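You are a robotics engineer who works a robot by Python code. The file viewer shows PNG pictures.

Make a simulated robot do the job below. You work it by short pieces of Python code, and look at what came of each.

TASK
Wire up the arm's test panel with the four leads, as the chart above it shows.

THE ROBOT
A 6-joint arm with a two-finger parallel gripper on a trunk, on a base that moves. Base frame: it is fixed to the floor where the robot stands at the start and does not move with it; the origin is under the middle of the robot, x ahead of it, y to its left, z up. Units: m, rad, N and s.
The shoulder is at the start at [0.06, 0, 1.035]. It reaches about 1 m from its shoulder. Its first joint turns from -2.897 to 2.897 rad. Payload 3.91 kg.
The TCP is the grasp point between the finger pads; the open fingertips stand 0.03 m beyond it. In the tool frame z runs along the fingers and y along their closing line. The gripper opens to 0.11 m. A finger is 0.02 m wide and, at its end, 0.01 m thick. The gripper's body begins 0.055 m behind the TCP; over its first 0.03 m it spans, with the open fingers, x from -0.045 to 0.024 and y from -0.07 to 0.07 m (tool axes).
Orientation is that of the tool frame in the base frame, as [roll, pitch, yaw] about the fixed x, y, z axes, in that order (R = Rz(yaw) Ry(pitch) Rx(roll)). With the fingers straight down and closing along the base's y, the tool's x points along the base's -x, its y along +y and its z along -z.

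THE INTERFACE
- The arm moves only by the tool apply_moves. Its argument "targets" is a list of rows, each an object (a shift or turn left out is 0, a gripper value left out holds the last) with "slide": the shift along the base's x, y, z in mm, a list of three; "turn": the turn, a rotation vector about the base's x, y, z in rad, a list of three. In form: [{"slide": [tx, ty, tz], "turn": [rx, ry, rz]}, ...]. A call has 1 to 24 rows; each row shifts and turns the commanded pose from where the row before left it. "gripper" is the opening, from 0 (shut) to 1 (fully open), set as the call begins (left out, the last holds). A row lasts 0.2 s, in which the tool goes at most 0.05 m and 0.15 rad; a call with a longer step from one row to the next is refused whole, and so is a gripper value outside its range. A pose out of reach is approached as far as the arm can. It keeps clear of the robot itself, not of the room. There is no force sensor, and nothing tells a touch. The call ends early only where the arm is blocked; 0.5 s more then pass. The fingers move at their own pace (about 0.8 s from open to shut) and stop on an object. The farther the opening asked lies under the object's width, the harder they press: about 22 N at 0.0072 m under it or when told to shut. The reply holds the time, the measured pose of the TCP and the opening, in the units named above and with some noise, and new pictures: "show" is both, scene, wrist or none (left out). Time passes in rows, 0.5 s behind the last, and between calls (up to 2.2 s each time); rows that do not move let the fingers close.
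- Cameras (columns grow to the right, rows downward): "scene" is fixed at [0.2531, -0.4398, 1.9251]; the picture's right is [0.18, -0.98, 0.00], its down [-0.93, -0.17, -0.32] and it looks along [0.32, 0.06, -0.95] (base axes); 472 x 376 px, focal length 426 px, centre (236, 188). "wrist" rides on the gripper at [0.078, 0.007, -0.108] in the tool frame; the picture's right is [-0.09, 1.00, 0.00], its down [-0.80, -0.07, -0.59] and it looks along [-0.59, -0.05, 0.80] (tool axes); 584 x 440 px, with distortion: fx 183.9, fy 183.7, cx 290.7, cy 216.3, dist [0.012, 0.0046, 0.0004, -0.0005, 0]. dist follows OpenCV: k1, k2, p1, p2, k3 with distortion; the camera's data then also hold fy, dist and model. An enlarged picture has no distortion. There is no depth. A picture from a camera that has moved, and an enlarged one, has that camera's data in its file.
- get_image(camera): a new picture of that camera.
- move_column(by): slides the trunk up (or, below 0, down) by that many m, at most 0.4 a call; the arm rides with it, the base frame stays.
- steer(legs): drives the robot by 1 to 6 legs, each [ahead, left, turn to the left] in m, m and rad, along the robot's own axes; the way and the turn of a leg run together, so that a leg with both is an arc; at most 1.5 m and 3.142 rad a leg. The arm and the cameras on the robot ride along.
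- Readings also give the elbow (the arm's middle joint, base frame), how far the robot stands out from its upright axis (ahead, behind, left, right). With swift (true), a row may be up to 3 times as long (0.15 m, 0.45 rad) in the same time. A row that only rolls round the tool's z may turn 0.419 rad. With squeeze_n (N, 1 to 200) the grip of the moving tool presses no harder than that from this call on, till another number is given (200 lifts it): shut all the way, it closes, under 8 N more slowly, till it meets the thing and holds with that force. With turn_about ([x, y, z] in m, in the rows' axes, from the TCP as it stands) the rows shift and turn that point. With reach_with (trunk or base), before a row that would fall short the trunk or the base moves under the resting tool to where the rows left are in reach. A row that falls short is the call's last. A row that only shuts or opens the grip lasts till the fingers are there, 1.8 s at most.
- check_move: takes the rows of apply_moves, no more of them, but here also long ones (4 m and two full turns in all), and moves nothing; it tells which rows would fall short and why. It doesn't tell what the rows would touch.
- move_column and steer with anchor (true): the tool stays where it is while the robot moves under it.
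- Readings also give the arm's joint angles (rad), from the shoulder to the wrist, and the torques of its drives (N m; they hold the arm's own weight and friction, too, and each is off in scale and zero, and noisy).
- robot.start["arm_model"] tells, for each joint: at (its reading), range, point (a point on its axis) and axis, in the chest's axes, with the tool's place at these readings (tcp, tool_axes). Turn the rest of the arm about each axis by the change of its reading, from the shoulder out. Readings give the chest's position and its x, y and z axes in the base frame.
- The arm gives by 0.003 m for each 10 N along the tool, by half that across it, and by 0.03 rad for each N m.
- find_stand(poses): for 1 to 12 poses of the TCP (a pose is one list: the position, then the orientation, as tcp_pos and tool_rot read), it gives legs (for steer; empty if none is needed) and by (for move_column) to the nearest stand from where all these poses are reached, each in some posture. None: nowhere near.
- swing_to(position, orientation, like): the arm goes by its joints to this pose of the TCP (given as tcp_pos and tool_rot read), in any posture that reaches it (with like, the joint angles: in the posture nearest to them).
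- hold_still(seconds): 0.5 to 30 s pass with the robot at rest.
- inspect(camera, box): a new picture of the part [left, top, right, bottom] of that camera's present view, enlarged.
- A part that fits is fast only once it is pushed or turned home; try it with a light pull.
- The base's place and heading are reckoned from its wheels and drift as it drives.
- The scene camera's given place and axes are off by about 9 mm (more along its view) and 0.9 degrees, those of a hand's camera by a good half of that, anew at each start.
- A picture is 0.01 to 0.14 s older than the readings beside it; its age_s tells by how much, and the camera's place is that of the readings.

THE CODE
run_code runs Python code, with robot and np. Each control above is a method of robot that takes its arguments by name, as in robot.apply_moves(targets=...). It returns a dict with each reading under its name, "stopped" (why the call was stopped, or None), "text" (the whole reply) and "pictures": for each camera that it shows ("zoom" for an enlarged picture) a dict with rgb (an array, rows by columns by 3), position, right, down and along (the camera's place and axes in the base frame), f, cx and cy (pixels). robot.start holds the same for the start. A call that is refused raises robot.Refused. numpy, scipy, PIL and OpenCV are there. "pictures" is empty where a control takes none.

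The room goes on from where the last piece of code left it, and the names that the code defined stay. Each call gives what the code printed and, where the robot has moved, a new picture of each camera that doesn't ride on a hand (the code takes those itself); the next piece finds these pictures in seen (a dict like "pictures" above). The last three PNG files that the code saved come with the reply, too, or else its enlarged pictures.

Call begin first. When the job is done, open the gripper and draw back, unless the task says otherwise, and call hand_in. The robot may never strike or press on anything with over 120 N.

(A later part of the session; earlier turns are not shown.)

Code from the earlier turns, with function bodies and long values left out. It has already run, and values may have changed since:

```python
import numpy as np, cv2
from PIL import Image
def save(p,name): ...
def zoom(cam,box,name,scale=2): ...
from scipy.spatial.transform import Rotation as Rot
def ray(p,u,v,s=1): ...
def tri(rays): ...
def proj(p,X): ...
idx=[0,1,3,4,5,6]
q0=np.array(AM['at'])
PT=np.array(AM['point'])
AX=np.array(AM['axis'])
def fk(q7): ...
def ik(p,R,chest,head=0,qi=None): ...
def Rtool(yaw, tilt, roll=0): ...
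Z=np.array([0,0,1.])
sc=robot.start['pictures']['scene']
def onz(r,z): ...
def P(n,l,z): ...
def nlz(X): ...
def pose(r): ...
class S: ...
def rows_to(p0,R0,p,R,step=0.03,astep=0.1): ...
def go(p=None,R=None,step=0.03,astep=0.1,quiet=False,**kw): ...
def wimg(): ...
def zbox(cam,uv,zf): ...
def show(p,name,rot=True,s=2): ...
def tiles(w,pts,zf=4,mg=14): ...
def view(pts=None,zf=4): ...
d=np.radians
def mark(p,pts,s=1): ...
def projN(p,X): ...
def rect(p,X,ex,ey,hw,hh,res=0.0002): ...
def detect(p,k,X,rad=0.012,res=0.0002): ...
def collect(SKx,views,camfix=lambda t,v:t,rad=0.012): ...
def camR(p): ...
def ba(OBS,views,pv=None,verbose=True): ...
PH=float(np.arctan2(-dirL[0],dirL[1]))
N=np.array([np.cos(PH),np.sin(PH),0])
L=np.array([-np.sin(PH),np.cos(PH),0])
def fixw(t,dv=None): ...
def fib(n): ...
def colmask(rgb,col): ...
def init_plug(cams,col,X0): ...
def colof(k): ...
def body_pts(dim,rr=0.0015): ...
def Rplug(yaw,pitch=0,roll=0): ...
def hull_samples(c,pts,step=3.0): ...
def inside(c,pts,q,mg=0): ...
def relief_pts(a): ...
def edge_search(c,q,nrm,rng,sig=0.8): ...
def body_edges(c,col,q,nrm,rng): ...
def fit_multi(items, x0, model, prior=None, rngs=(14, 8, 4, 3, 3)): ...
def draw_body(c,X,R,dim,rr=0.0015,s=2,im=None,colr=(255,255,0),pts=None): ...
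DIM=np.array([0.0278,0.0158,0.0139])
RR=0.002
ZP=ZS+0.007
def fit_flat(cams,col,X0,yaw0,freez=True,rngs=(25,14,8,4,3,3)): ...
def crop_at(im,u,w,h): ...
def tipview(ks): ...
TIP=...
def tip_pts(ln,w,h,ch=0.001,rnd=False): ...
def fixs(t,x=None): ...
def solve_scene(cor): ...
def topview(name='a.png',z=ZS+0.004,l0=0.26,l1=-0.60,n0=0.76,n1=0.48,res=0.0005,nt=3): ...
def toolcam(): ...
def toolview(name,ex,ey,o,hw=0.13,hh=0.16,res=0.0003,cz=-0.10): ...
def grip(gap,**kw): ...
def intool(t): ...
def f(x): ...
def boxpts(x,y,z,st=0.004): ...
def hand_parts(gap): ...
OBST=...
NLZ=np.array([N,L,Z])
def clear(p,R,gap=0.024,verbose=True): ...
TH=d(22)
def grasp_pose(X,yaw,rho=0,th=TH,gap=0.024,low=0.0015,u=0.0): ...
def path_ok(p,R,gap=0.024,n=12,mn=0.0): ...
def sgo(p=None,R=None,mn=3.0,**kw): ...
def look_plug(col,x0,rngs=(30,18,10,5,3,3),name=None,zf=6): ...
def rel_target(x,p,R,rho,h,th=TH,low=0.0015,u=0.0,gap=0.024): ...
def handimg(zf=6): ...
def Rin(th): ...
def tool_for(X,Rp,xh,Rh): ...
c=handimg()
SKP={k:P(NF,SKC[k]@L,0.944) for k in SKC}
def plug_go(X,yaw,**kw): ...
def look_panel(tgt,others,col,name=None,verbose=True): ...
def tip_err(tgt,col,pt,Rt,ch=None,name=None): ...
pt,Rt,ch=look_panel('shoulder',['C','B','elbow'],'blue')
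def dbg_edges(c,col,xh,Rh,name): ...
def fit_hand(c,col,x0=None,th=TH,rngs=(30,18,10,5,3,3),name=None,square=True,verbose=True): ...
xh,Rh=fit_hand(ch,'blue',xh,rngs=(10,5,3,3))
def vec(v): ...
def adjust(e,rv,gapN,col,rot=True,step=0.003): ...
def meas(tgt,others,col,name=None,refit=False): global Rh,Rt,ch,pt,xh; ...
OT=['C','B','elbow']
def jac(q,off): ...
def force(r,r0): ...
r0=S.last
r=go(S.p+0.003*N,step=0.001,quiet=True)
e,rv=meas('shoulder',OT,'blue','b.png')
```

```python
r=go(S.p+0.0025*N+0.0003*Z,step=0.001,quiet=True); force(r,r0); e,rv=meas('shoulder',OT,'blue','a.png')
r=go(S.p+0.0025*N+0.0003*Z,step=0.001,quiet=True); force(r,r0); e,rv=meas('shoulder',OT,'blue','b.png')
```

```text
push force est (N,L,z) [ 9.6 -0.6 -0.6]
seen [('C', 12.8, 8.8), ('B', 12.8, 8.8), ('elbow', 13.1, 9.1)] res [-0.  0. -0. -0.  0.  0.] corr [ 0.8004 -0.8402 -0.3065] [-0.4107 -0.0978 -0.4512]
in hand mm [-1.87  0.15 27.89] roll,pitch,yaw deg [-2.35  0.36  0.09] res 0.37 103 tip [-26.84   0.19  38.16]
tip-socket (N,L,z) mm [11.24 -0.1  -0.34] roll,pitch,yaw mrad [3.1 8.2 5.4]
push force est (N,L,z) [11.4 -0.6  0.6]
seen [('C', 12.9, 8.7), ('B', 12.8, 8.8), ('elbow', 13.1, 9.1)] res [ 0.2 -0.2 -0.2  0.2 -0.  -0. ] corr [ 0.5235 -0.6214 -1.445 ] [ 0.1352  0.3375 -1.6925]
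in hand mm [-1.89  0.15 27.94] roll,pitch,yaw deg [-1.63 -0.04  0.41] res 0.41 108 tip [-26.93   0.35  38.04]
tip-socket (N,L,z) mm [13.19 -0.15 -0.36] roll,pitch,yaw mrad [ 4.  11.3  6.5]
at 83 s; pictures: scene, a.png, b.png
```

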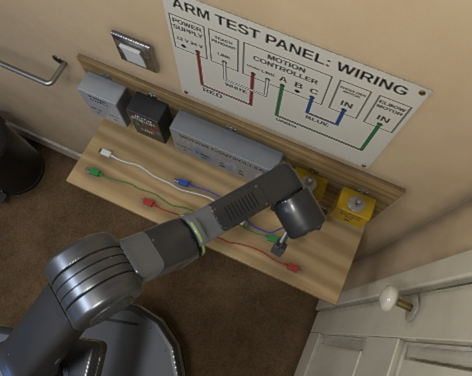

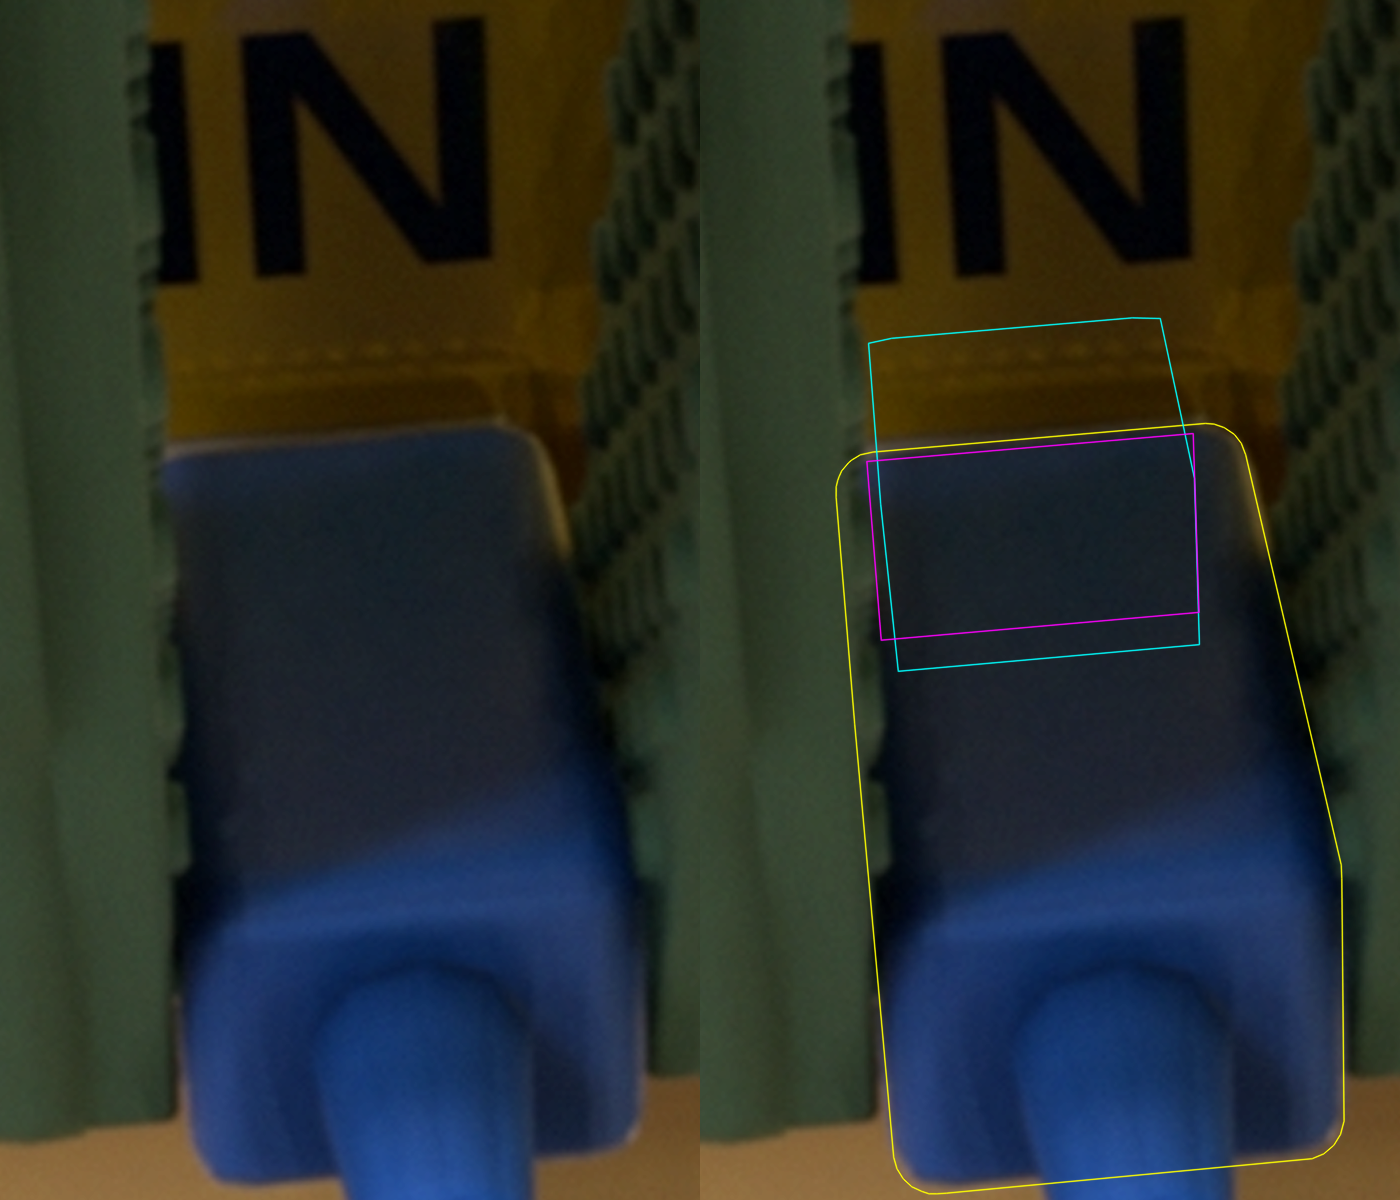

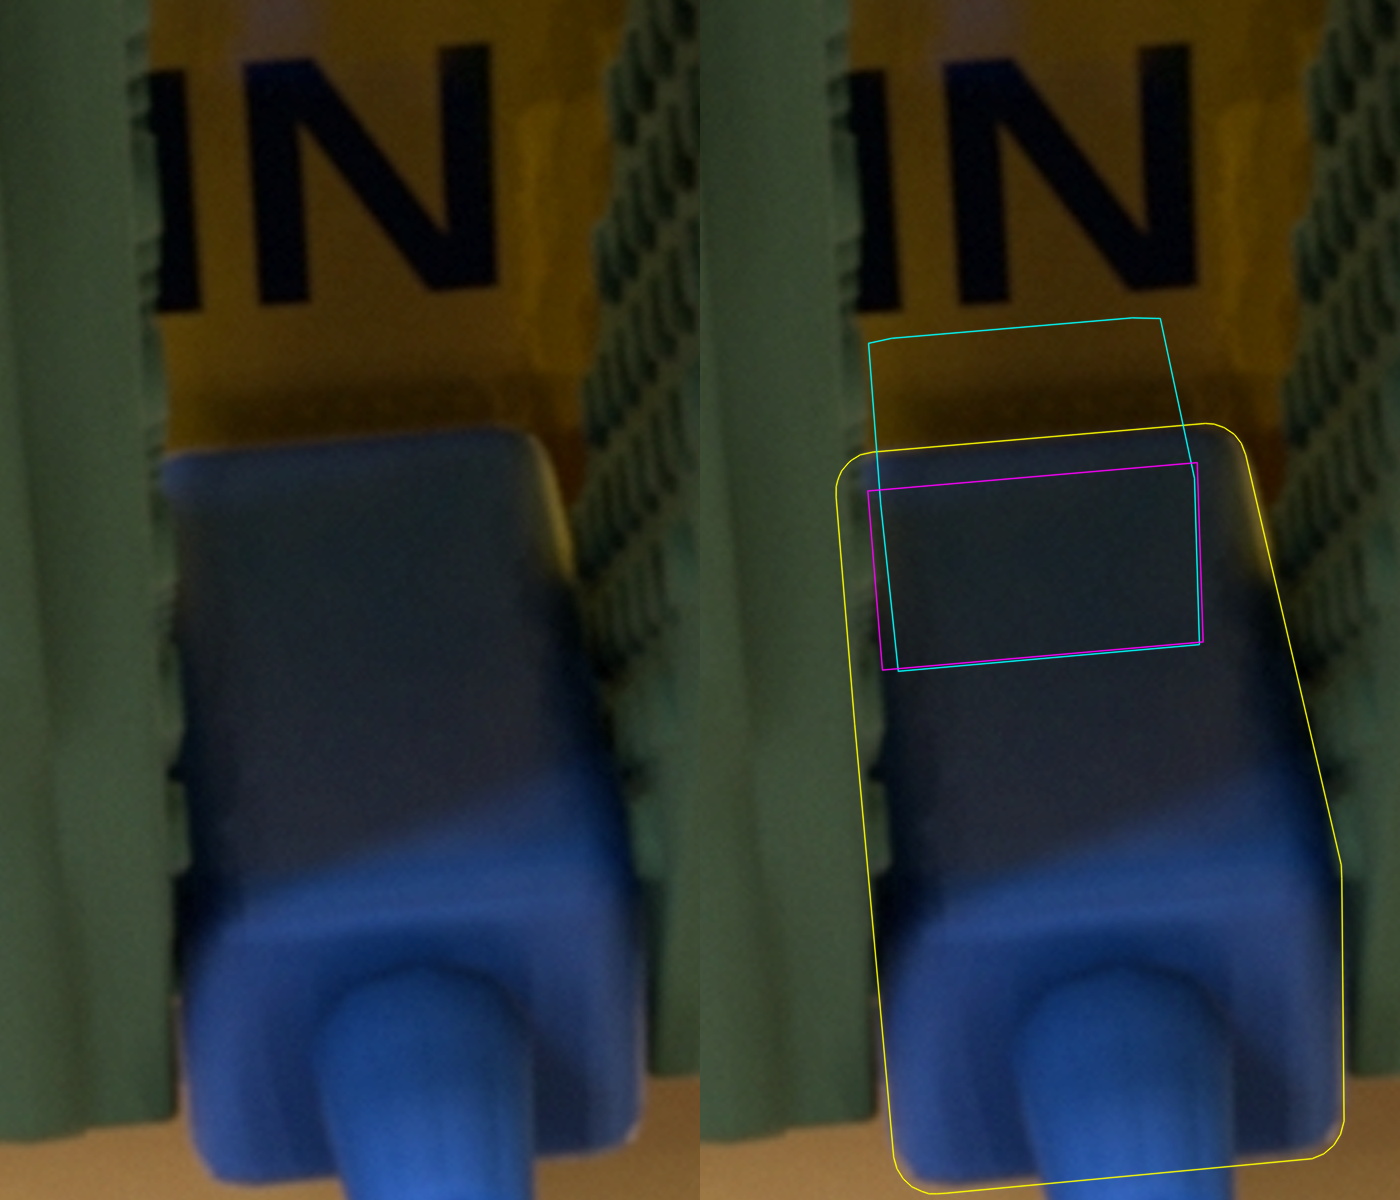

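```python
r=go(S.p+0.002*N,step=0.001,quiet=True); force(r,r0); e,rv=meas('shoulder',OT,'blue')
r=go(S.p-0.0065*N-0.0006*Z,step=0.001,quiet=True); force(r,r0); e,rv=meas('shoulder',OT,'blue')
r=go(S.p-0.0015*N,step=0.001,quiet=True); force(r,r0); e,rv=meas('shoulder',OT,'blue','a.png')
```

```text
push force est (N,L,z) [15.3 -0.4 -1.6]
seen [('C', 12.8, 8.8), ('B', 12.8, 8.8), ('elbow', 13.1, 9.1)] res [ 0.3  0.  -0.3  0.  -0.  -0.1] corr [ 0.5693 -0.437  -1.4102] [-0.3491  0.3153 -1.9879]
in hand mm [-1.98  0.14 28.16] roll,pitch,yaw deg [-0.36 -0.59  0.96] res 0.3 110 tip [-27.12   0.59  38.01]
tip-socket (N,L,z) mm [13.31 -0.09 -0.39] roll,pitch,yaw mrad [ 3.7 12.5  5.5]
push force est (N,L,z) [-0.3  3.3  1.5]
seen [('C', 12.8, 8.7), ('B', 12.9, 8.8), ('elbow', 13.2, 9.1)] res [-0.3  0.4  0.2 -0.2  0.1 -0.1] corr [ 0.9272 -0.3036  0.1219] [ 1.2435 -0.2923  0.1433]
in hand mm [-1.91  0.13 28.06] roll,pitch,yaw deg [-0.17 -0.63  1.  ] res 0.38 110 tip [-27.05   0.6   37.9 ]
tip-socket (N,L,z) mm [13.33 -0.01 -0.3 ] roll,pitch,yaw mrad [0.4 1.6 3. ]
push force est (N,L,z) [-5.9  2.   2.1]
seen [('C', 12.9, 8.8), ('B', 12.9, 8.8), ('elbow', 13.3, 9.2)] res [-0.1 -0.   0.  -0.1  0.   0.1] corr [ 1.6486 -1.0516 -0.4661] [-1.2503 -0.2404  0.2803]
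in hand mm [-2.    0.11 28.19] roll,pitch,yaw deg [-0.11 -0.66  1.01] res 0.27 109 tip [-27.14   0.59  38.01]
tip-socket (N,L,z) mm [13.29 -0.08 -0.31] roll,pitch,yaw mrad [-1.1 -0.9  2.2]
at 86 s; pictures: scene, a.png
```

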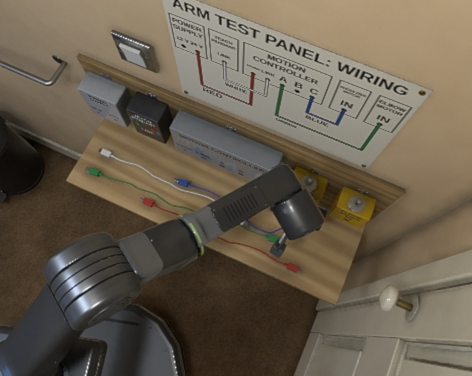

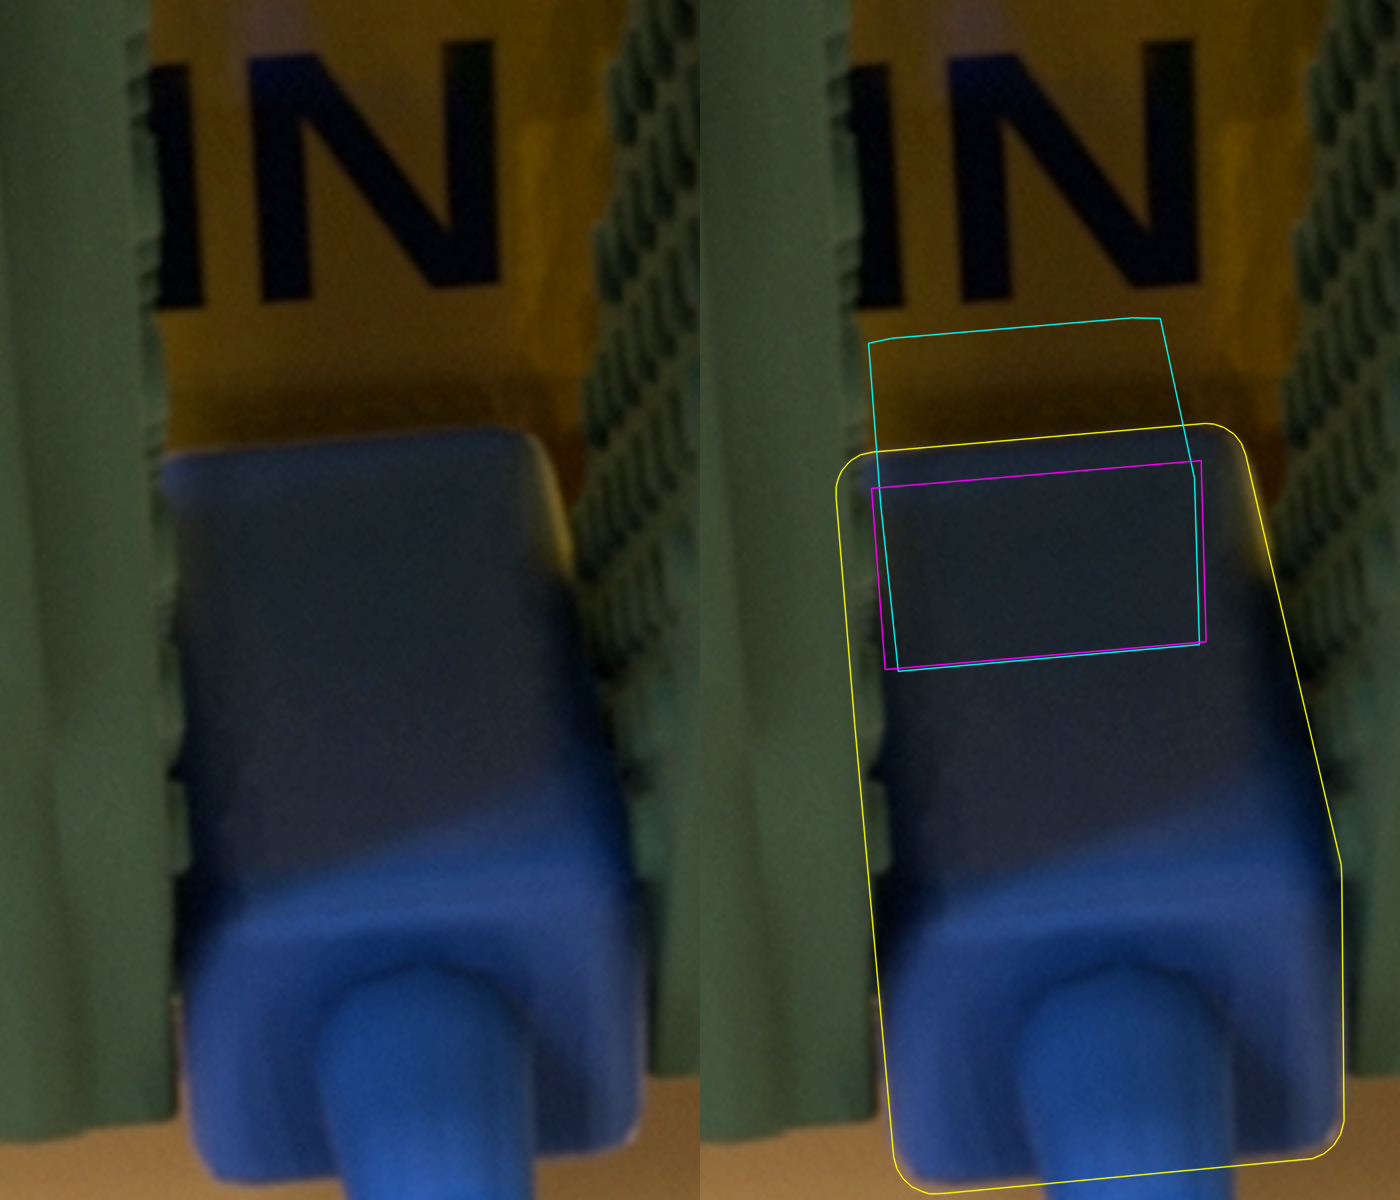

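```python
r=go(S.p+0.002*N,step=0.001,quiet=True); force(r,r0)
grip(0.026)
go(S.p-0.025*S.R[:,2],step=0.008); go(S.p-0.05*N+0.04*Z,step=0.02)
show(wimg(),'b.png')
go(P(0.45,0.15,1.10),Rtool(PH,TH))
T=topview()
```

```text
push force est (N,L,z) [-1.4  3.4  1.4]
gap 0.0259 None
at [ 0.6497 -0.3715  0.9925] err mm [-1.1401  0.1101 -0.6756] rot mrad [-2.0782  2.2579  3.3676] gap 0.0259 q [0.826, 0.916, 0.0, 0.902, 0.239, 1.016, -0.646]
at [ 0.6006 -0.3722  1.0324] err mm [-0.2332 -0.5696 -0.7756] rot mrad [-2.0792  0.261   0.3655] gap 0.0259 q [0.871, 0.789, 0.0, 1.023, 0.253, 1.033, -0.693]
at [0.4498 0.1511 1.1009] err mm [-0.1749  1.0543  0.9   ] rot mrad [-6.116   1.9694 -1.4615] gap 0.0259 q [-0.309, 0.166, 0.0, 1.826, -0.284, 0.85, 0.742]
at 94 s; pictures: scene, b.png, a.png
```

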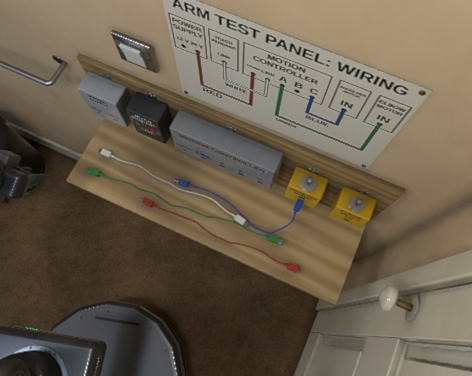

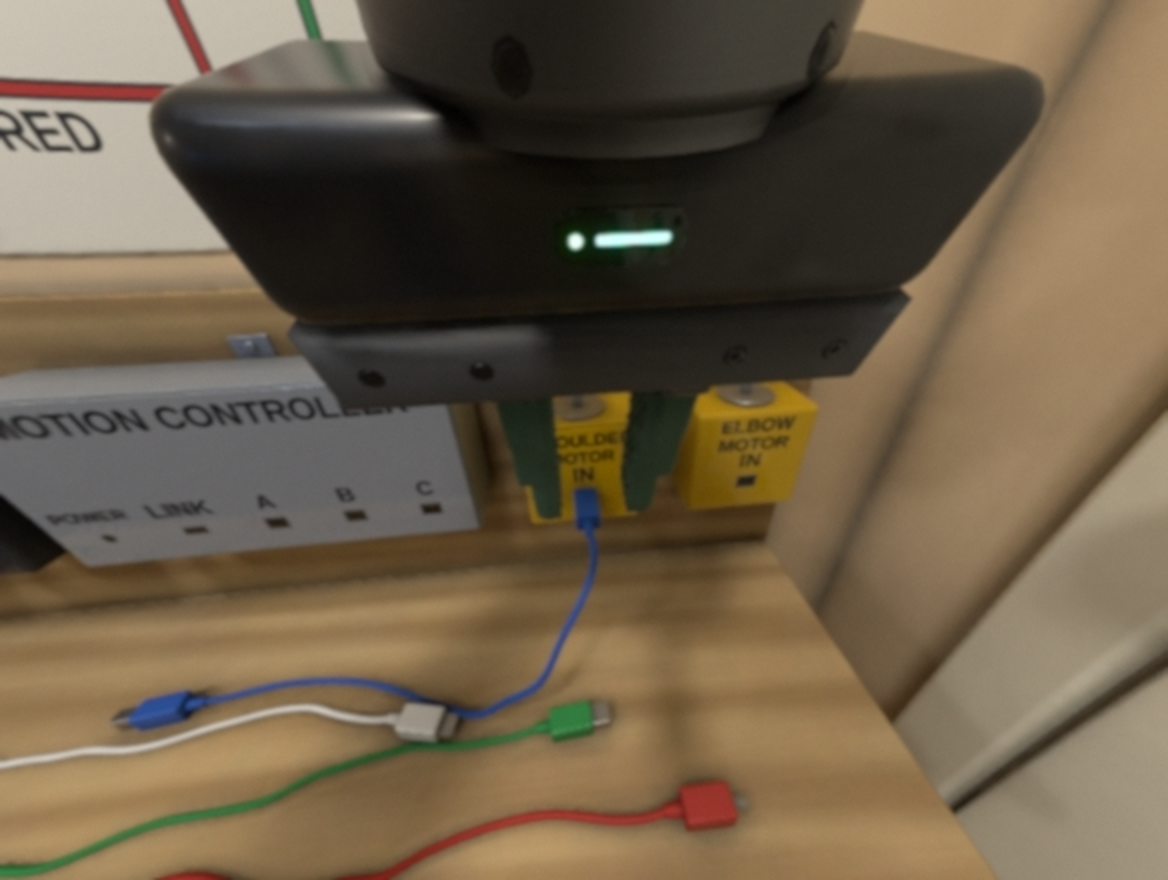

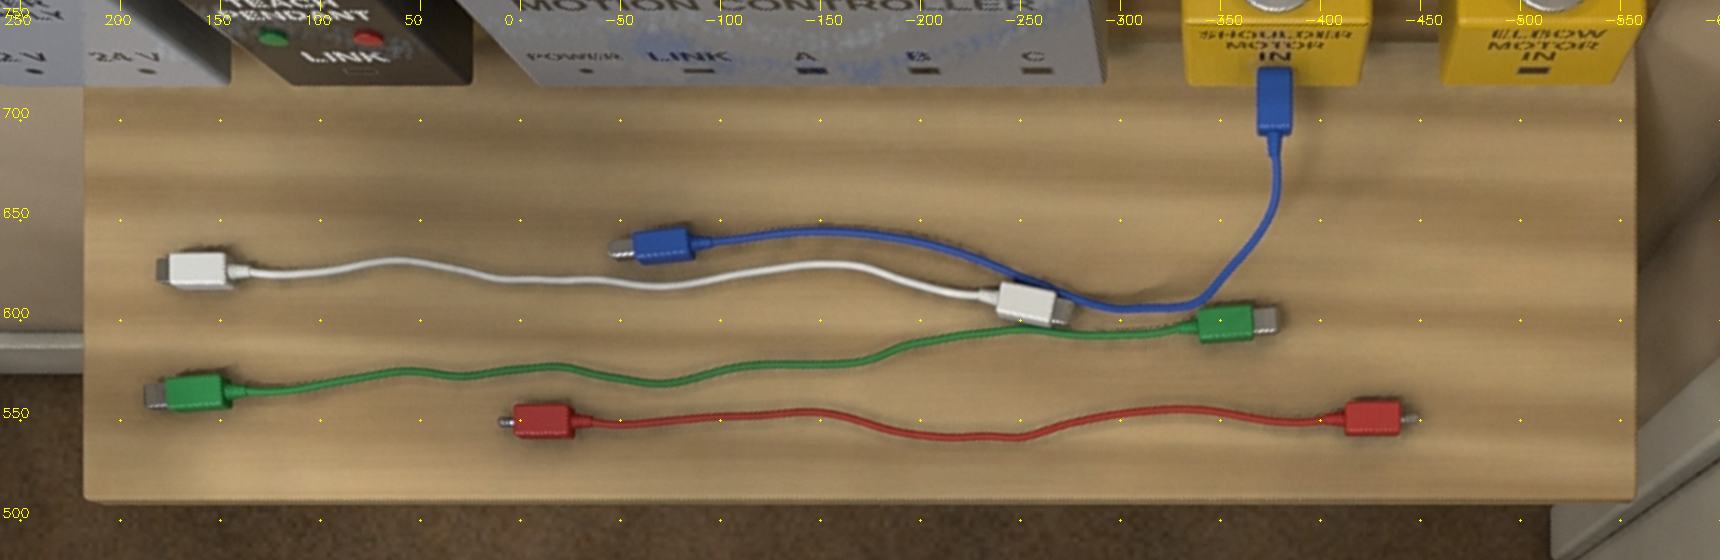

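```python
def szoom(X,zf=7): return fixs(zbox('scene',projN(fixs(sc),X),zf))
Xb=P(0.636,-0.072,0.827)
cs_=szoom(Xb); show(cs_,'a.png',rot=False)
sgo(P(0.60,-0.02,0.93),Rtool(PH-d(15),TH))
p,R,w=toolcam(); cw=fixw(zbox('wrist',proj(w,Xb),6)); show(np.clip(cw['rgb']*1.4,0,255).astype(np.uint8),'b.png')
```

```text
at [ 0.6002 -0.021   0.9295] err mm [ 0.2373 -1.0135 -0.5   ] rot mrad [-2.5876 -0.369  -2.171 ] gap 0.0259 q [0.182, 0.686, 0.0, 1.686, -0.332, 0.428, 0.637]
at 96 s; pictures: scene, a.png, b.png
```

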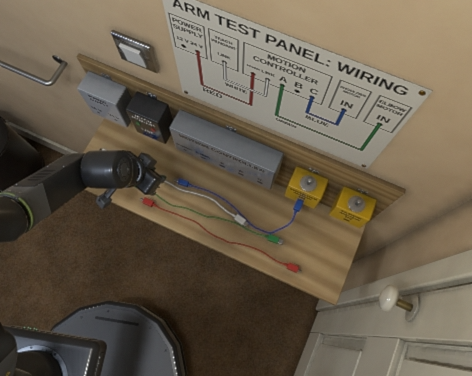

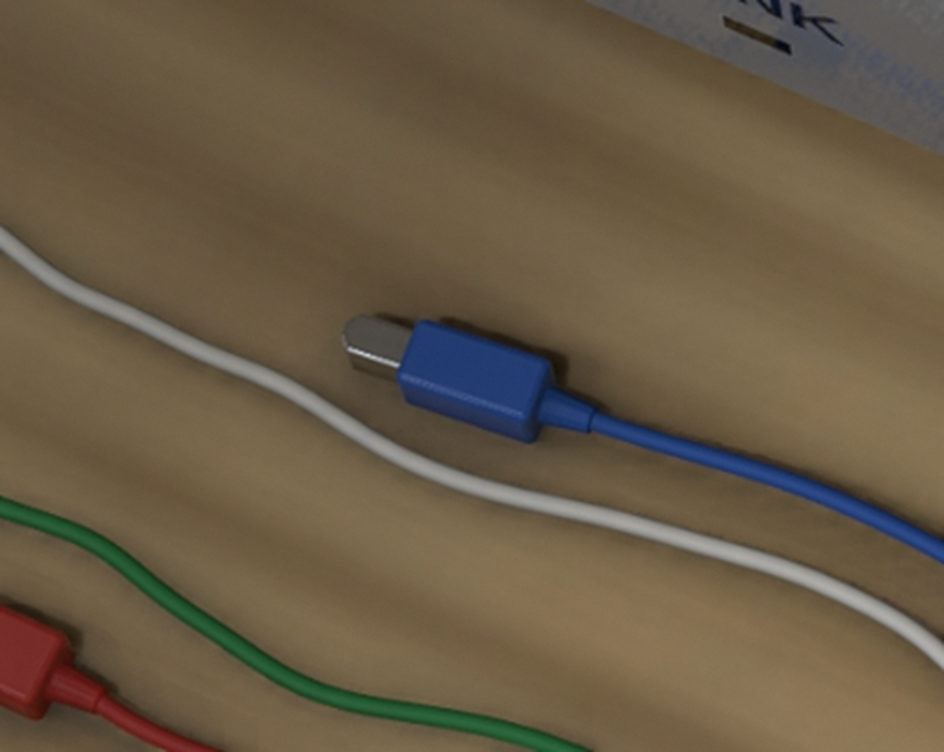

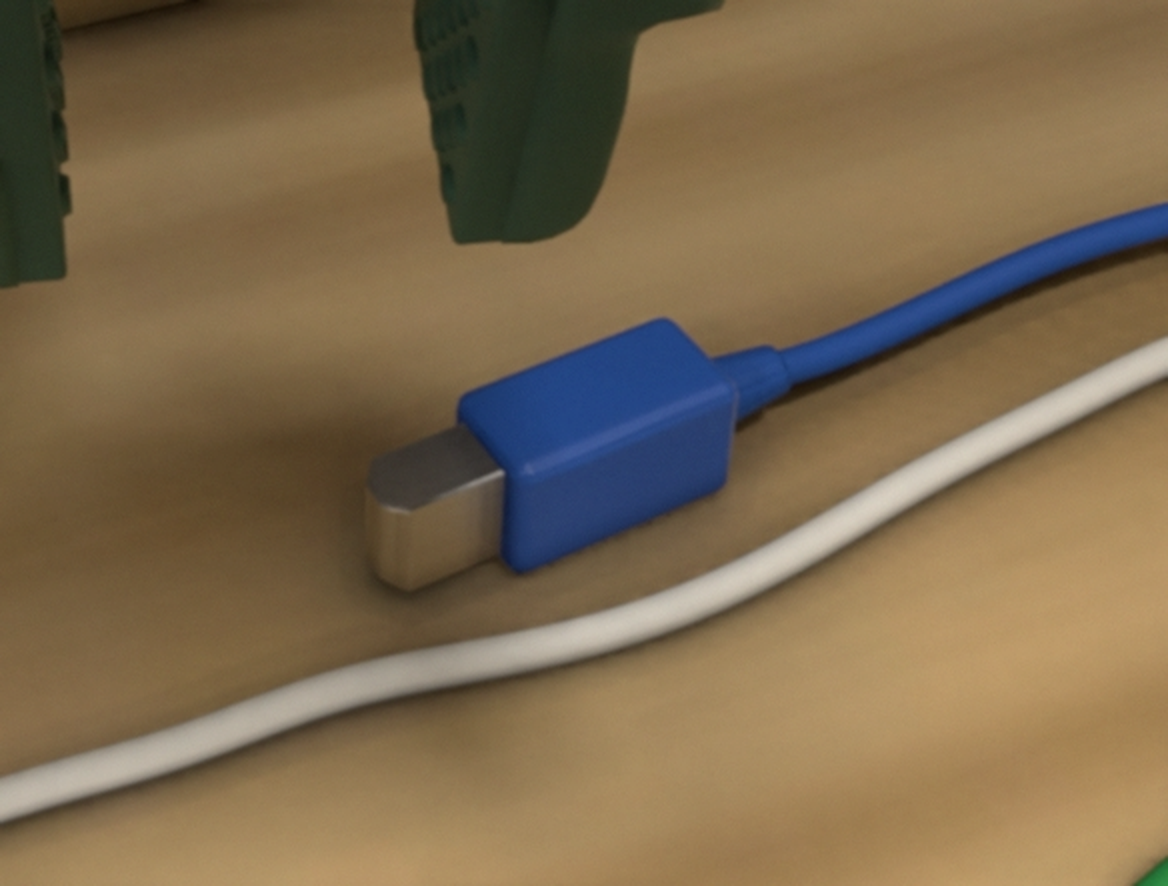

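```python
def fit6(cams,col,x0,rngs=(30,18,10,5,3,3),prior=None):
    x,s,corr=fit_multi([(0,col,c) for c in cams],x0,lambda x,k:(x[:3],Rplug(x[3],x[4],x[5]),DIM,RR),prior,rngs)
    print(nlz(x[:3])*1000,'yaw,pitch,roll',np.degrees([x[3]-PH,x[4],x[5]]),np.median(np.abs(s.fun))); return x
xb=fit6([cw],'blue',np.r_[P(0.637,-0.071,0.827),PH+d(97),0,d(-90)],prior=lambda x:np.array([(x[2]-0.827)/0.001]))
xb2=fit6([cs_],'blue',xb,prior=lambda x:np.array([(x[2]-0.827)/0.0002,x[4]/0.01]))
go(P(0.50,-0.10,1.10),Rtool(PH+d(20),TH))
go(P(0.48,-0.28,1.15),Rtool(PH+d(0),d(45),d(45)))
print(robot.check_move(targets=rows_to(S.p,S.R,P(0.50,-0.28,1.15),Rtool(PH,d(48),d(90))))['text'])
go(P(0.50,-0.28,1.15),Rtool(PH,d(48),d(90)))
toolview('a.png',[-1,0,0],[0,0,-1],[0.02,0,-0.10])
print(S.R[:,1])
```

```text
[636.3524 -73.4632 826.2561] yaw,pitch,roll [ 95.5603   0.0589 -90.9479] 0.08459199454925184
[635.7099 -73.3698 826.9973] yaw,pitch,roll [ 95.6386  -0.0293 -90.7829] 0.11227932320451275
at [ 0.5006 -0.1016  1.1   ] err mm [ 0.6078 -1.6014  0.    ] rot mrad [-3.2943 -3.3728  5.3968] gap 0.0259 q [0.487, 0.274, 0.0, 1.606, 0.246, 0.942, -0.677]
at [ 0.479  -0.2822  1.1503] err mm [-1.0165 -2.2428  0.3   ] rot mrad [-8.8871 -4.0067 -2.401 ] gap 0.0259 q [1.178, 0.483, 0.0, 1.314, 1.065, 1.405, -0.796]
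every row is in reach
at [ 0.5005 -0.2811  1.1515] err mm [ 0.495  -1.1041  1.5   ] rot mrad [-4.2247  3.1985 -0.2425] gap 0.0259 q [1.251, 0.688, 0.0, 1.285, 1.511, 1.695, -0.408]
[0. 0. 1.]
at 104 s; pictures: scene, a.png
```

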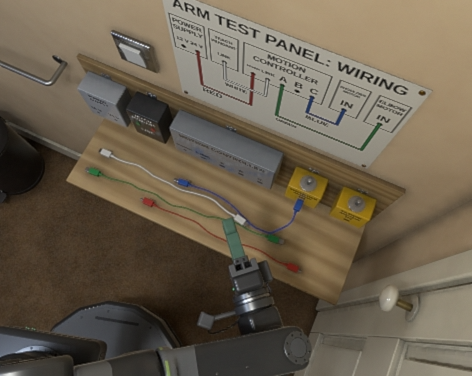

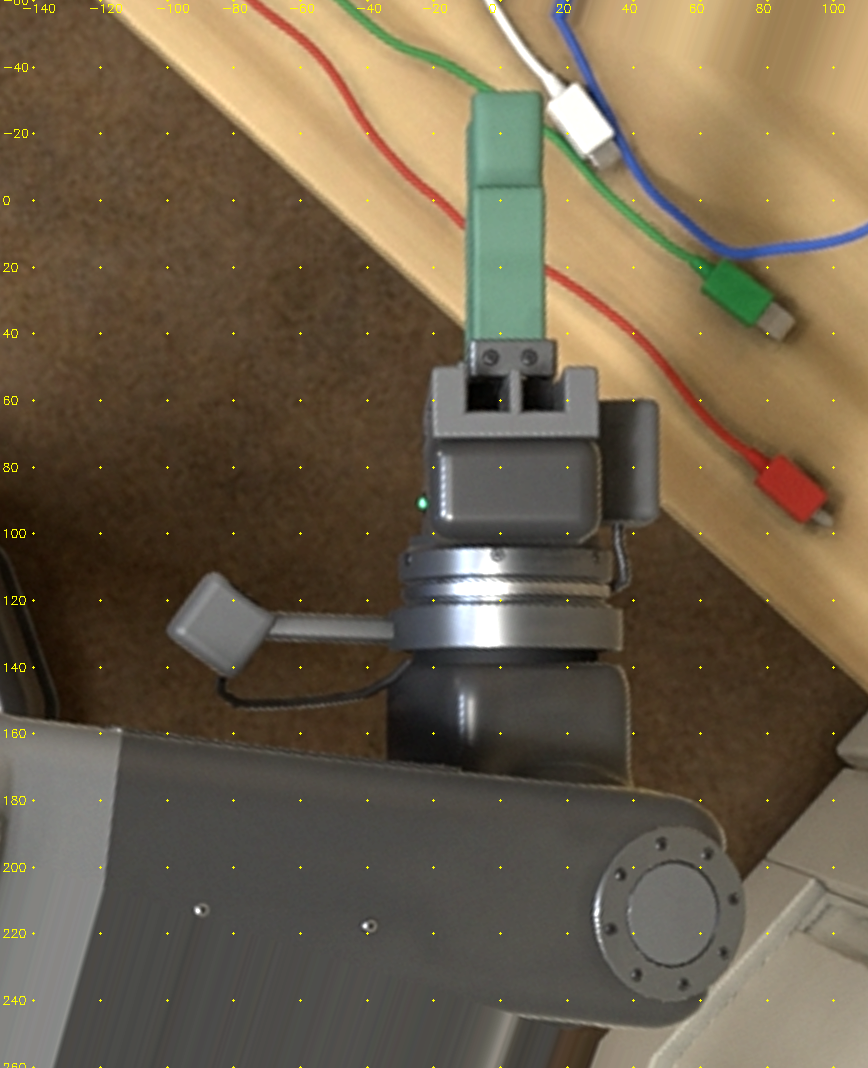

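```python
_hp=hand_parts
def hand_parts(gap):
    D=_hp(gap)
    cb=boxpts((-.013,.013),(-.016,.016),(-.026,0))@np.array([[.8,0,.6],[0,1,0],[-.6,0,.8]])+[0.078,0.009,-0.112]
    D['cam']=np.vstack([cb,boxpts((.03,.075),(-.005,.02),(-.135,-.122))]); D['hous']=boxpts((-.025,.025),(-.058,.058),(-.108,-.073))
    return D
T50=d(50)
for yw in (95,85,80,75):
  for rho in (0,-4):
    pg,Rg,up=grasp_pose(xb[:3],PH+d(yw),d(rho),T50,0.022,u=0.0034); print(yw,rho,ik(pg,Rg,np.array([0,0,1.035]))[0]); clear(pg,Rg,0.022)
R=Rtool(PH,T50,d(90)); p=SKP['C']-0.0106*N-0.03*R[:,2]; print(ik(p,R,np.array([0,0,1.035]),qi=S.last['joint angles'])); clear(p,R,0.02)
Q=np.vstack(list(hand_parts(0.02).values()))@R.T+p
for dd,dz in [(0.028,0),(0.038,0),(0.05,-0.003),(0.065,-0.012),(0.08,-0.035),(0.085,-0.06)]:
    print(dd,np.linalg.norm(Q-(SKP['shoulder']-dd*N+dz*Z),axis=1).min())
```

```text
95 0 [ 0.626   1.1975  0.885   0.7679  1.5381 -2.2291]
[(-28.0, 'wrist', 'boxes'), (-17.6, 'hous', 'boxes'), (-3.9, 'neck', 'boxes'), (1.5, 'fing', 'shelf')]
95 -4 [ 0.6348  1.1793  0.9216  0.7933  1.496  -2.3025]
[(-24.9, 'wrist', 'boxes'), (-11.5, 'hous', 'boxes'), (-0.3, 'rail', 'boxes'), (1.4, 'fing', 'shelf')]
85 0 [ 0.6485  1.1495  0.9922  0.8415  1.4032 -2.1811]
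[(-4.6, 'wrist', 'boxes'), (-4.1, 'hous', 'boxes'), (1.5, 'fing', 'shelf'), (4.7, 'rail', 'boxes')]
85 -4 [ 0.6555  1.1316  1.0287  0.8687  1.3598 -2.2579]
[(1.2, 'hous', 'boxes'), (1.4, 'fing', 'shelf'), (5.6, 'rail', 'boxes'), (5.9, 'wrist', 'boxes')]
80 0 [ 0.6577  1.126   1.0453  0.8806  1.3346 -2.1608]
[(1.5, 'fing', 'shelf'), (1.6, 'hous', 'boxes'), (7.6, 'rail', 'boxes'), (10.3, 'wrist', 'boxes')]
80 -4 [ 0.6638  1.1084  1.0814  0.9091  1.2906 -2.2393]
[(1.4, 'fing', 'shelf'), (6.9, 'hous', 'boxes'), (11.3, 'rail', 'boxes'), (21.0, 'wrist', 'boxes')]
75 0 [ 0.6655  1.1032  1.0977  0.9217  1.2653 -2.1429]
[(1.5, 'fing', 'shelf'), (7.8, 'hous', 'boxes'), (13.4, 'rail', 'boxes'), (25.6, 'wrist', 'boxes')]
75 -4 [ 0.6705  1.086   1.1332  0.9518  1.221  -2.2233]
[(1.4, 'fing', 'shelf'), (12.9, 'hous', 'boxes'), (17.1, 'rail', 'boxes'), (27.4, 'cam', 'shelf')]
(array([ 1.0682,  1.1945,  0.9654,  1.616 ,  1.5024, -0.5905]), np.float64(4.885261144873815e-13))
[(4.1, 'fing', 'boxes'), (46.7, 'bump', 'boxes'), (58.4, 'wrist', 'shelf'), (59.1, 'fing', 'wall')]
0.028 0.024630466629272207
0.038 0.01785916570312955
0.05 0.010194179917562277
0.065 0.0006097646159591609
0.08 0.010899925131196284
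0.085 0.007904495752660477
at 104 s; pictures: none, as the robot has not moved
```

```python
def axis_now(q7,j):
    a=AX[j]/np.linalg.norm(AX[j]); p=PT[j].copy()
    for i in [i for i in idx if i<j][::-1]:
        Q=Rot.from_rotvec(AX[i]/np.linalg.norm(AX[i])*(q7[i]-q0[i])).as_matrix(); p=PT[i]+Q@(p-PT[i]); a=Q@a
    return p,a
def arm_pts(p,R):
    ch_=np.array(S.last['chest position']); x,e=ik(p,R,ch_,qi=S.last['joint angles']); q=np.zeros(7); q[idx]=x
    a5=axis_now(q,5)[1]; a4=axis_now(q,4)[1]; b=np.cross(a5,a4); W=p-0.205*R[:,2]
    th=np.linspace(0,2*np.pi,30); o=[]
    for s_ in np.arange(-0.055,0.106,0.008): o.append(W+s_*a5+0.045*(np.cos(th)[:,None]*a4+np.sin(th)[:,None]*b))
    for t in np.arange(0,0.3,0.01):
        for s_ in (0.035,0.105 if t<0.15 else 0.07): o.append(np.array([W-t*a4+s_*a5+k*0.045*b for k in(-1,0,1)]))
    return np.vstack(o),x,e
def clear(p,R,gap=0.024,verbose=True):
    out=[]; parts={k:p+Q@R.T for k,Q in hand_parts(gap).items() if k!='wrist'}
    parts['arm'],x,e=arm_pts(p,R)
    if e>1e-4: out.append((-99,'ik','reach'))
    for k,Q in parts.items():
        X=Q@NLZ.T
        for o,(a,b) in OBST.items():
            dd=np.maximum(np.array(a)-X,X-np.array(b)); ds=np.linalg.norm(np.maximum(dd,0),axis=1)+np.minimum(dd.max(1),0)
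            out.append((round(ds.min()*1000,1),k,o))
    out.sort()
    if verbose: print([(float(a),b,c) for a,b,c in out[:4]],np.round(x,2))
    return out
OBST['boxes']=([0.684,-0.295,0.917],[0.74,0.21,1.036]); OBST['motors']=([0.684,-0.532,0.917],[0.74,-0.332,1.0]); OBST['shafts']=([0.70,-0.5,0.95],[0.74,-0.36,1.03])
OBST['plug_sh']=([0.64,-0.383,0.936],[0.69,-0.365,0.952])
for yw in (80,75,70):
    pg,Rg,up=grasp_pose(xb[:3],PH+d(yw),d(-3),T50,0.022,u=0.0034); print(yw); clear(pg,Rg,0.022); clear(pg+0.04*up,Rg,0.022)
```

```text
80
[(-15.4, 'arm', 'boxes'), (1.4, 'fing', 'shelf'), (5.3, 'hous', 'boxes'), (10.3, 'rail', 'boxes')] [ 0.66  1.11  1.08  0.9   1.3  -2.22]
[(7.4, 'hous', 'boxes'), (8.4, 'arm', 'boxes'), (8.7, 'rail', 'boxes'), (29.6, 'fing', 'boxes')] [ 0.66  1.04  1.09  0.89  1.33 -2.18]
75
[(-3.1, 'arm', 'boxes'), (1.4, 'fing', 'shelf'), (11.4, 'hous', 'boxes'), (16.2, 'rail', 'boxes')] [ 0.67  1.09  1.13  0.95  1.23 -2.21]
[(13.4, 'hous', 'boxes'), (13.8, 'rail', 'boxes'), (18.5, 'arm', 'boxes'), (32.0, 'fing', 'boxes')] [ 0.67  1.01  1.15  0.93  1.26 -2.16]
70
[(1.4, 'fing', 'shelf'), (10.2, 'arm', 'boxes'), (17.8, 'hous', 'boxes'), (21.9, 'rail', 'boxes')] [ 0.67  1.07  1.18  0.99  1.16 -2.19]
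[(19.1, 'rail', 'boxes'), (19.7, 'hous', 'boxes'), (28.2, 'arm', 'boxes'), (34.1, 'fing', 'boxes')] [ 0.67  0.99  1.2   0.97  1.19 -2.14]
at 104 s; pictures: none, as the robot has not moved
```

```python
keep=S.last
for dz in (0,-0.1,-0.2,-0.3):
    S.last=dict(keep); S.last['chest position']=list(np.array(keep['chest position'])+[0,0,dz]); S.last['joint angles']=[0.66,1.1,0,1.0,0.9,1.3,-2.2]
    for yw in (85,80,76):
        pg,Rg,up=grasp_pose(xb[:3],PH+d(yw),d(-4),T50,0.022,u=0.0034); print(dz,yw,end=' '); clear(pg,Rg,0.022)
    S.last['joint angles']=keep['joint angles']
    R=Rtool(PH,T50,d(90)); p=SKP['C']-0.0106*N-0.03*R[:,2]; clear(p,R,0.02)
S.last=keep
```

```text
0 85 [(-22.1, 'arm', 'boxes'), (1.2, 'hous', 'boxes'), (1.4, 'fing', 'shelf'), (5.6, 'rail', 'boxes')] [ 0.65  1.13  1.03  0.87  1.36 -2.26]
0 80 [(-14.2, 'arm', 'boxes'), (1.4, 'fing', 'shelf'), (6.9, 'hous', 'boxes'), (11.3, 'rail', 'boxes')] [ 0.66  1.11  1.09  0.91  1.29 -2.24]
0 76 [(-3.4, 'arm', 'boxes'), (1.4, 'fing', 'shelf'), (11.7, 'hous', 'boxes'), (15.9, 'rail', 'boxes')] [ 0.67  1.09  1.13  0.94  1.23 -2.23]
[(4.1, 'fing', 'boxes'), (7.3, 'bump', 'plug_sh'), (31.3, 'hous', 'plug_sh'), (32.2, 'rail', 'plug_sh')] [ 1.07  1.19  0.97  1.62  1.5  -0.59]
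-0.1 85 [(-13.8, 'arm', 'boxes'), (1.2, 'hous', 'boxes'), (1.4, 'fing', 'shelf'), (5.6, 'rail', 'boxes')] [ 0.65  0.97  1.04  0.85  1.46 -2.14]
-0.1 80 [(-6.4, 'arm', 'boxes'), (1.4, 'fing', 'shelf'), (6.9, 'hous', 'boxes'), (11.3, 'rail', 'boxes')] [ 0.66  0.94  1.09  0.88  1.39 -2.11]
-0.1 76 [(1.4, 'fing', 'shelf'), (3.8, 'arm', 'boxes'), (11.7, 'hous', 'boxes'), (15.9, 'rail', 'boxes')] [ 0.67  0.92  1.13  0.91  1.33 -2.09]
[(4.1, 'fing', 'boxes'), (7.3, 'bump', 'plug_sh'), (31.3, 'hous', 'plug_sh'), (32.2, 'rail', 'plug_sh')] [ 1.07  1.02  1.    1.61  1.5  -0.45]
-0.2 85 [(-5.4, 'arm', 'boxes'), (1.2, 'hous', 'boxes'), (1.4, 'fing', 'shelf'), (5.6, 'rail', 'boxes')] [ 0.65  0.83  0.98  0.84  1.59 -1.99]
-0.2 80 [(1.4, 'fing', 'shelf'), (5.0, 'arm', 'boxes'), (6.9, 'hous', 'boxes'), (11.3, 'rail', 'boxes')] [ 0.66  0.8   1.03  0.86  1.51 -1.96]
-0.2 76 [(1.4, 'fing', 'shelf'), (11.7, 'hous', 'boxes'), (14.6, 'arm', 'boxes'), (15.9, 'rail', 'boxes')] [ 0.66  0.78  1.08  0.88  1.45 -1.93]
[(4.1, 'fing', 'boxes'), (7.3, 'bump', 'plug_sh'), (31.3, 'hous', 'plug_sh'), (32.2, 'rail', 'plug_sh')] [ 1.07  0.88  0.96  1.59  1.49 -0.27]
-0.3 85 [(1.2, 'hous', 'boxes'), (1.4, 'fing', 'shelf'), (5.6, 'rail', 'boxes'), (7.4, 'arm', 'boxes')] [ 0.65  0.74  0.85  0.86  1.73 -1.83]
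-0.3 80 [(1.4, 'fing', 'shelf'), (6.9, 'hous', 'boxes'), (11.3, 'rail', 'boxes'), (20.0, 'arm', 'boxes')] [ 0.66  0.7   0.91  0.87  1.66 -1.79]
-0.3 76 [(1.4, 'fing', 'shelf'), (11.7, 'hous', 'boxes'), (15.9, 'rail', 'boxes'), (27.4, 'cam', 'shelf')] [ 0.66  0.68  0.96  0.87  1.59 -1.76]
[(4.1, 'fing', 'boxes'), (7.3, 'bump', 'plug_sh'), (31.3, 'hous', 'plug_sh'), (32.2, 'rail', 'plug_sh')] [ 1.06  0.77  0.86  1.58  1.48 -0.06]
at 104 s; pictures: none, as the robot has not moved
```

```python
sgo(P(0.48,-0.2,1.12),Rtool(PH+d(30),d(45),d(30)))
r=robot.move_column(by=-0.25,anchor=True); print(r['text']); S.last=r; S.p,S.R=pose(r)
DIM0=DIM.copy(); TIP0=dict(TIP); ZP0=ZP
def set_side(side):
    global DIM,TIP,ZP
    DIM=DIM0[[0,2,1]] if side else DIM0.copy(); ZP=ZP0+(0.001 if side else 0)
    TIP={k:((v[0],v[2],v[1])+v[3:] if side else v) for k,v in TIP0.items()}
set_side(True)
pg,Rg,up=grasp_pose(xb[:3],PH+d(80),d(-3),T50,0.022,u=0.0034)
sgo(pg+0.12*up-0.06*N,Rg)
sgo(pg+0.035*up-0.005*N-0.01*L,Rg,step=0.015)
x,p,R=look_plug('blue',np.r_[xb[:3],xb[3]],name='a.png'); show(wimg(),'b.png')
```

```text
at [ 0.4783 -0.1999  1.121 ] err mm [-1.7139  0.1191  1.    ] rot mrad [-5.189  -7.2688 -3.3327] gap 0.0259 q [1.011, 0.489, 0.0, 1.346, 0.902, 1.517, -1.19]
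clock: 111.3
tcp_pos: [0.4055, -0.3238, 1.121]
tool_rot: [2.461, 0.666, 2.923]
finger_gap: 0.0259
joint angles: [1.019, 0.368, 0.0, 0.808, 0.984, 1.92, -0.658]
joint torques: [-0.05, -16.39, 0.13, -5.48, 0.23, -0.24, 0.11]
elbow: [0.1175, -0.0924, 1.2049]
trunk travel left (down, up): [-0.2, 0.34]
robot x, y, heading: [-0.0005, -0.0007, -0.001]
stands out: [0.436, 0.28, 0.28, 0.491]
chest position: [-0.0003, -0.0011, 0.7854]
chest axes: [[1.0, 0.0, -0.0002], [0.0, 1.0, 0.0012], [0.0002, -0.0012, 1.0]]
at [ 0.566  -0.0932  0.9675] err mm [ 0.1853 -1.6705 -0.8417] rot mrad [-3.184   7.3739 -4.1499] gap 0.0259 q [0.705, 0.531, 0.0, 0.988, 0.867, 1.765, -1.728]
at [ 0.6263 -0.1036  0.8812] err mm [ 1.0845 -1.3799 -2.2582] rot mrad [-3.1034 -0.4566 -0.3147] gap 0.0259 q [0.681, 0.717, 0.0, 0.93, 0.857, 1.658, -1.819]
plug [636.4567 -71.5273 827.2387] yaw 95.53 res 0.24 142 in tool [19.1039 -2.8193 62.3796]
at 116 s; pictures: scene, a.png, b.png
```

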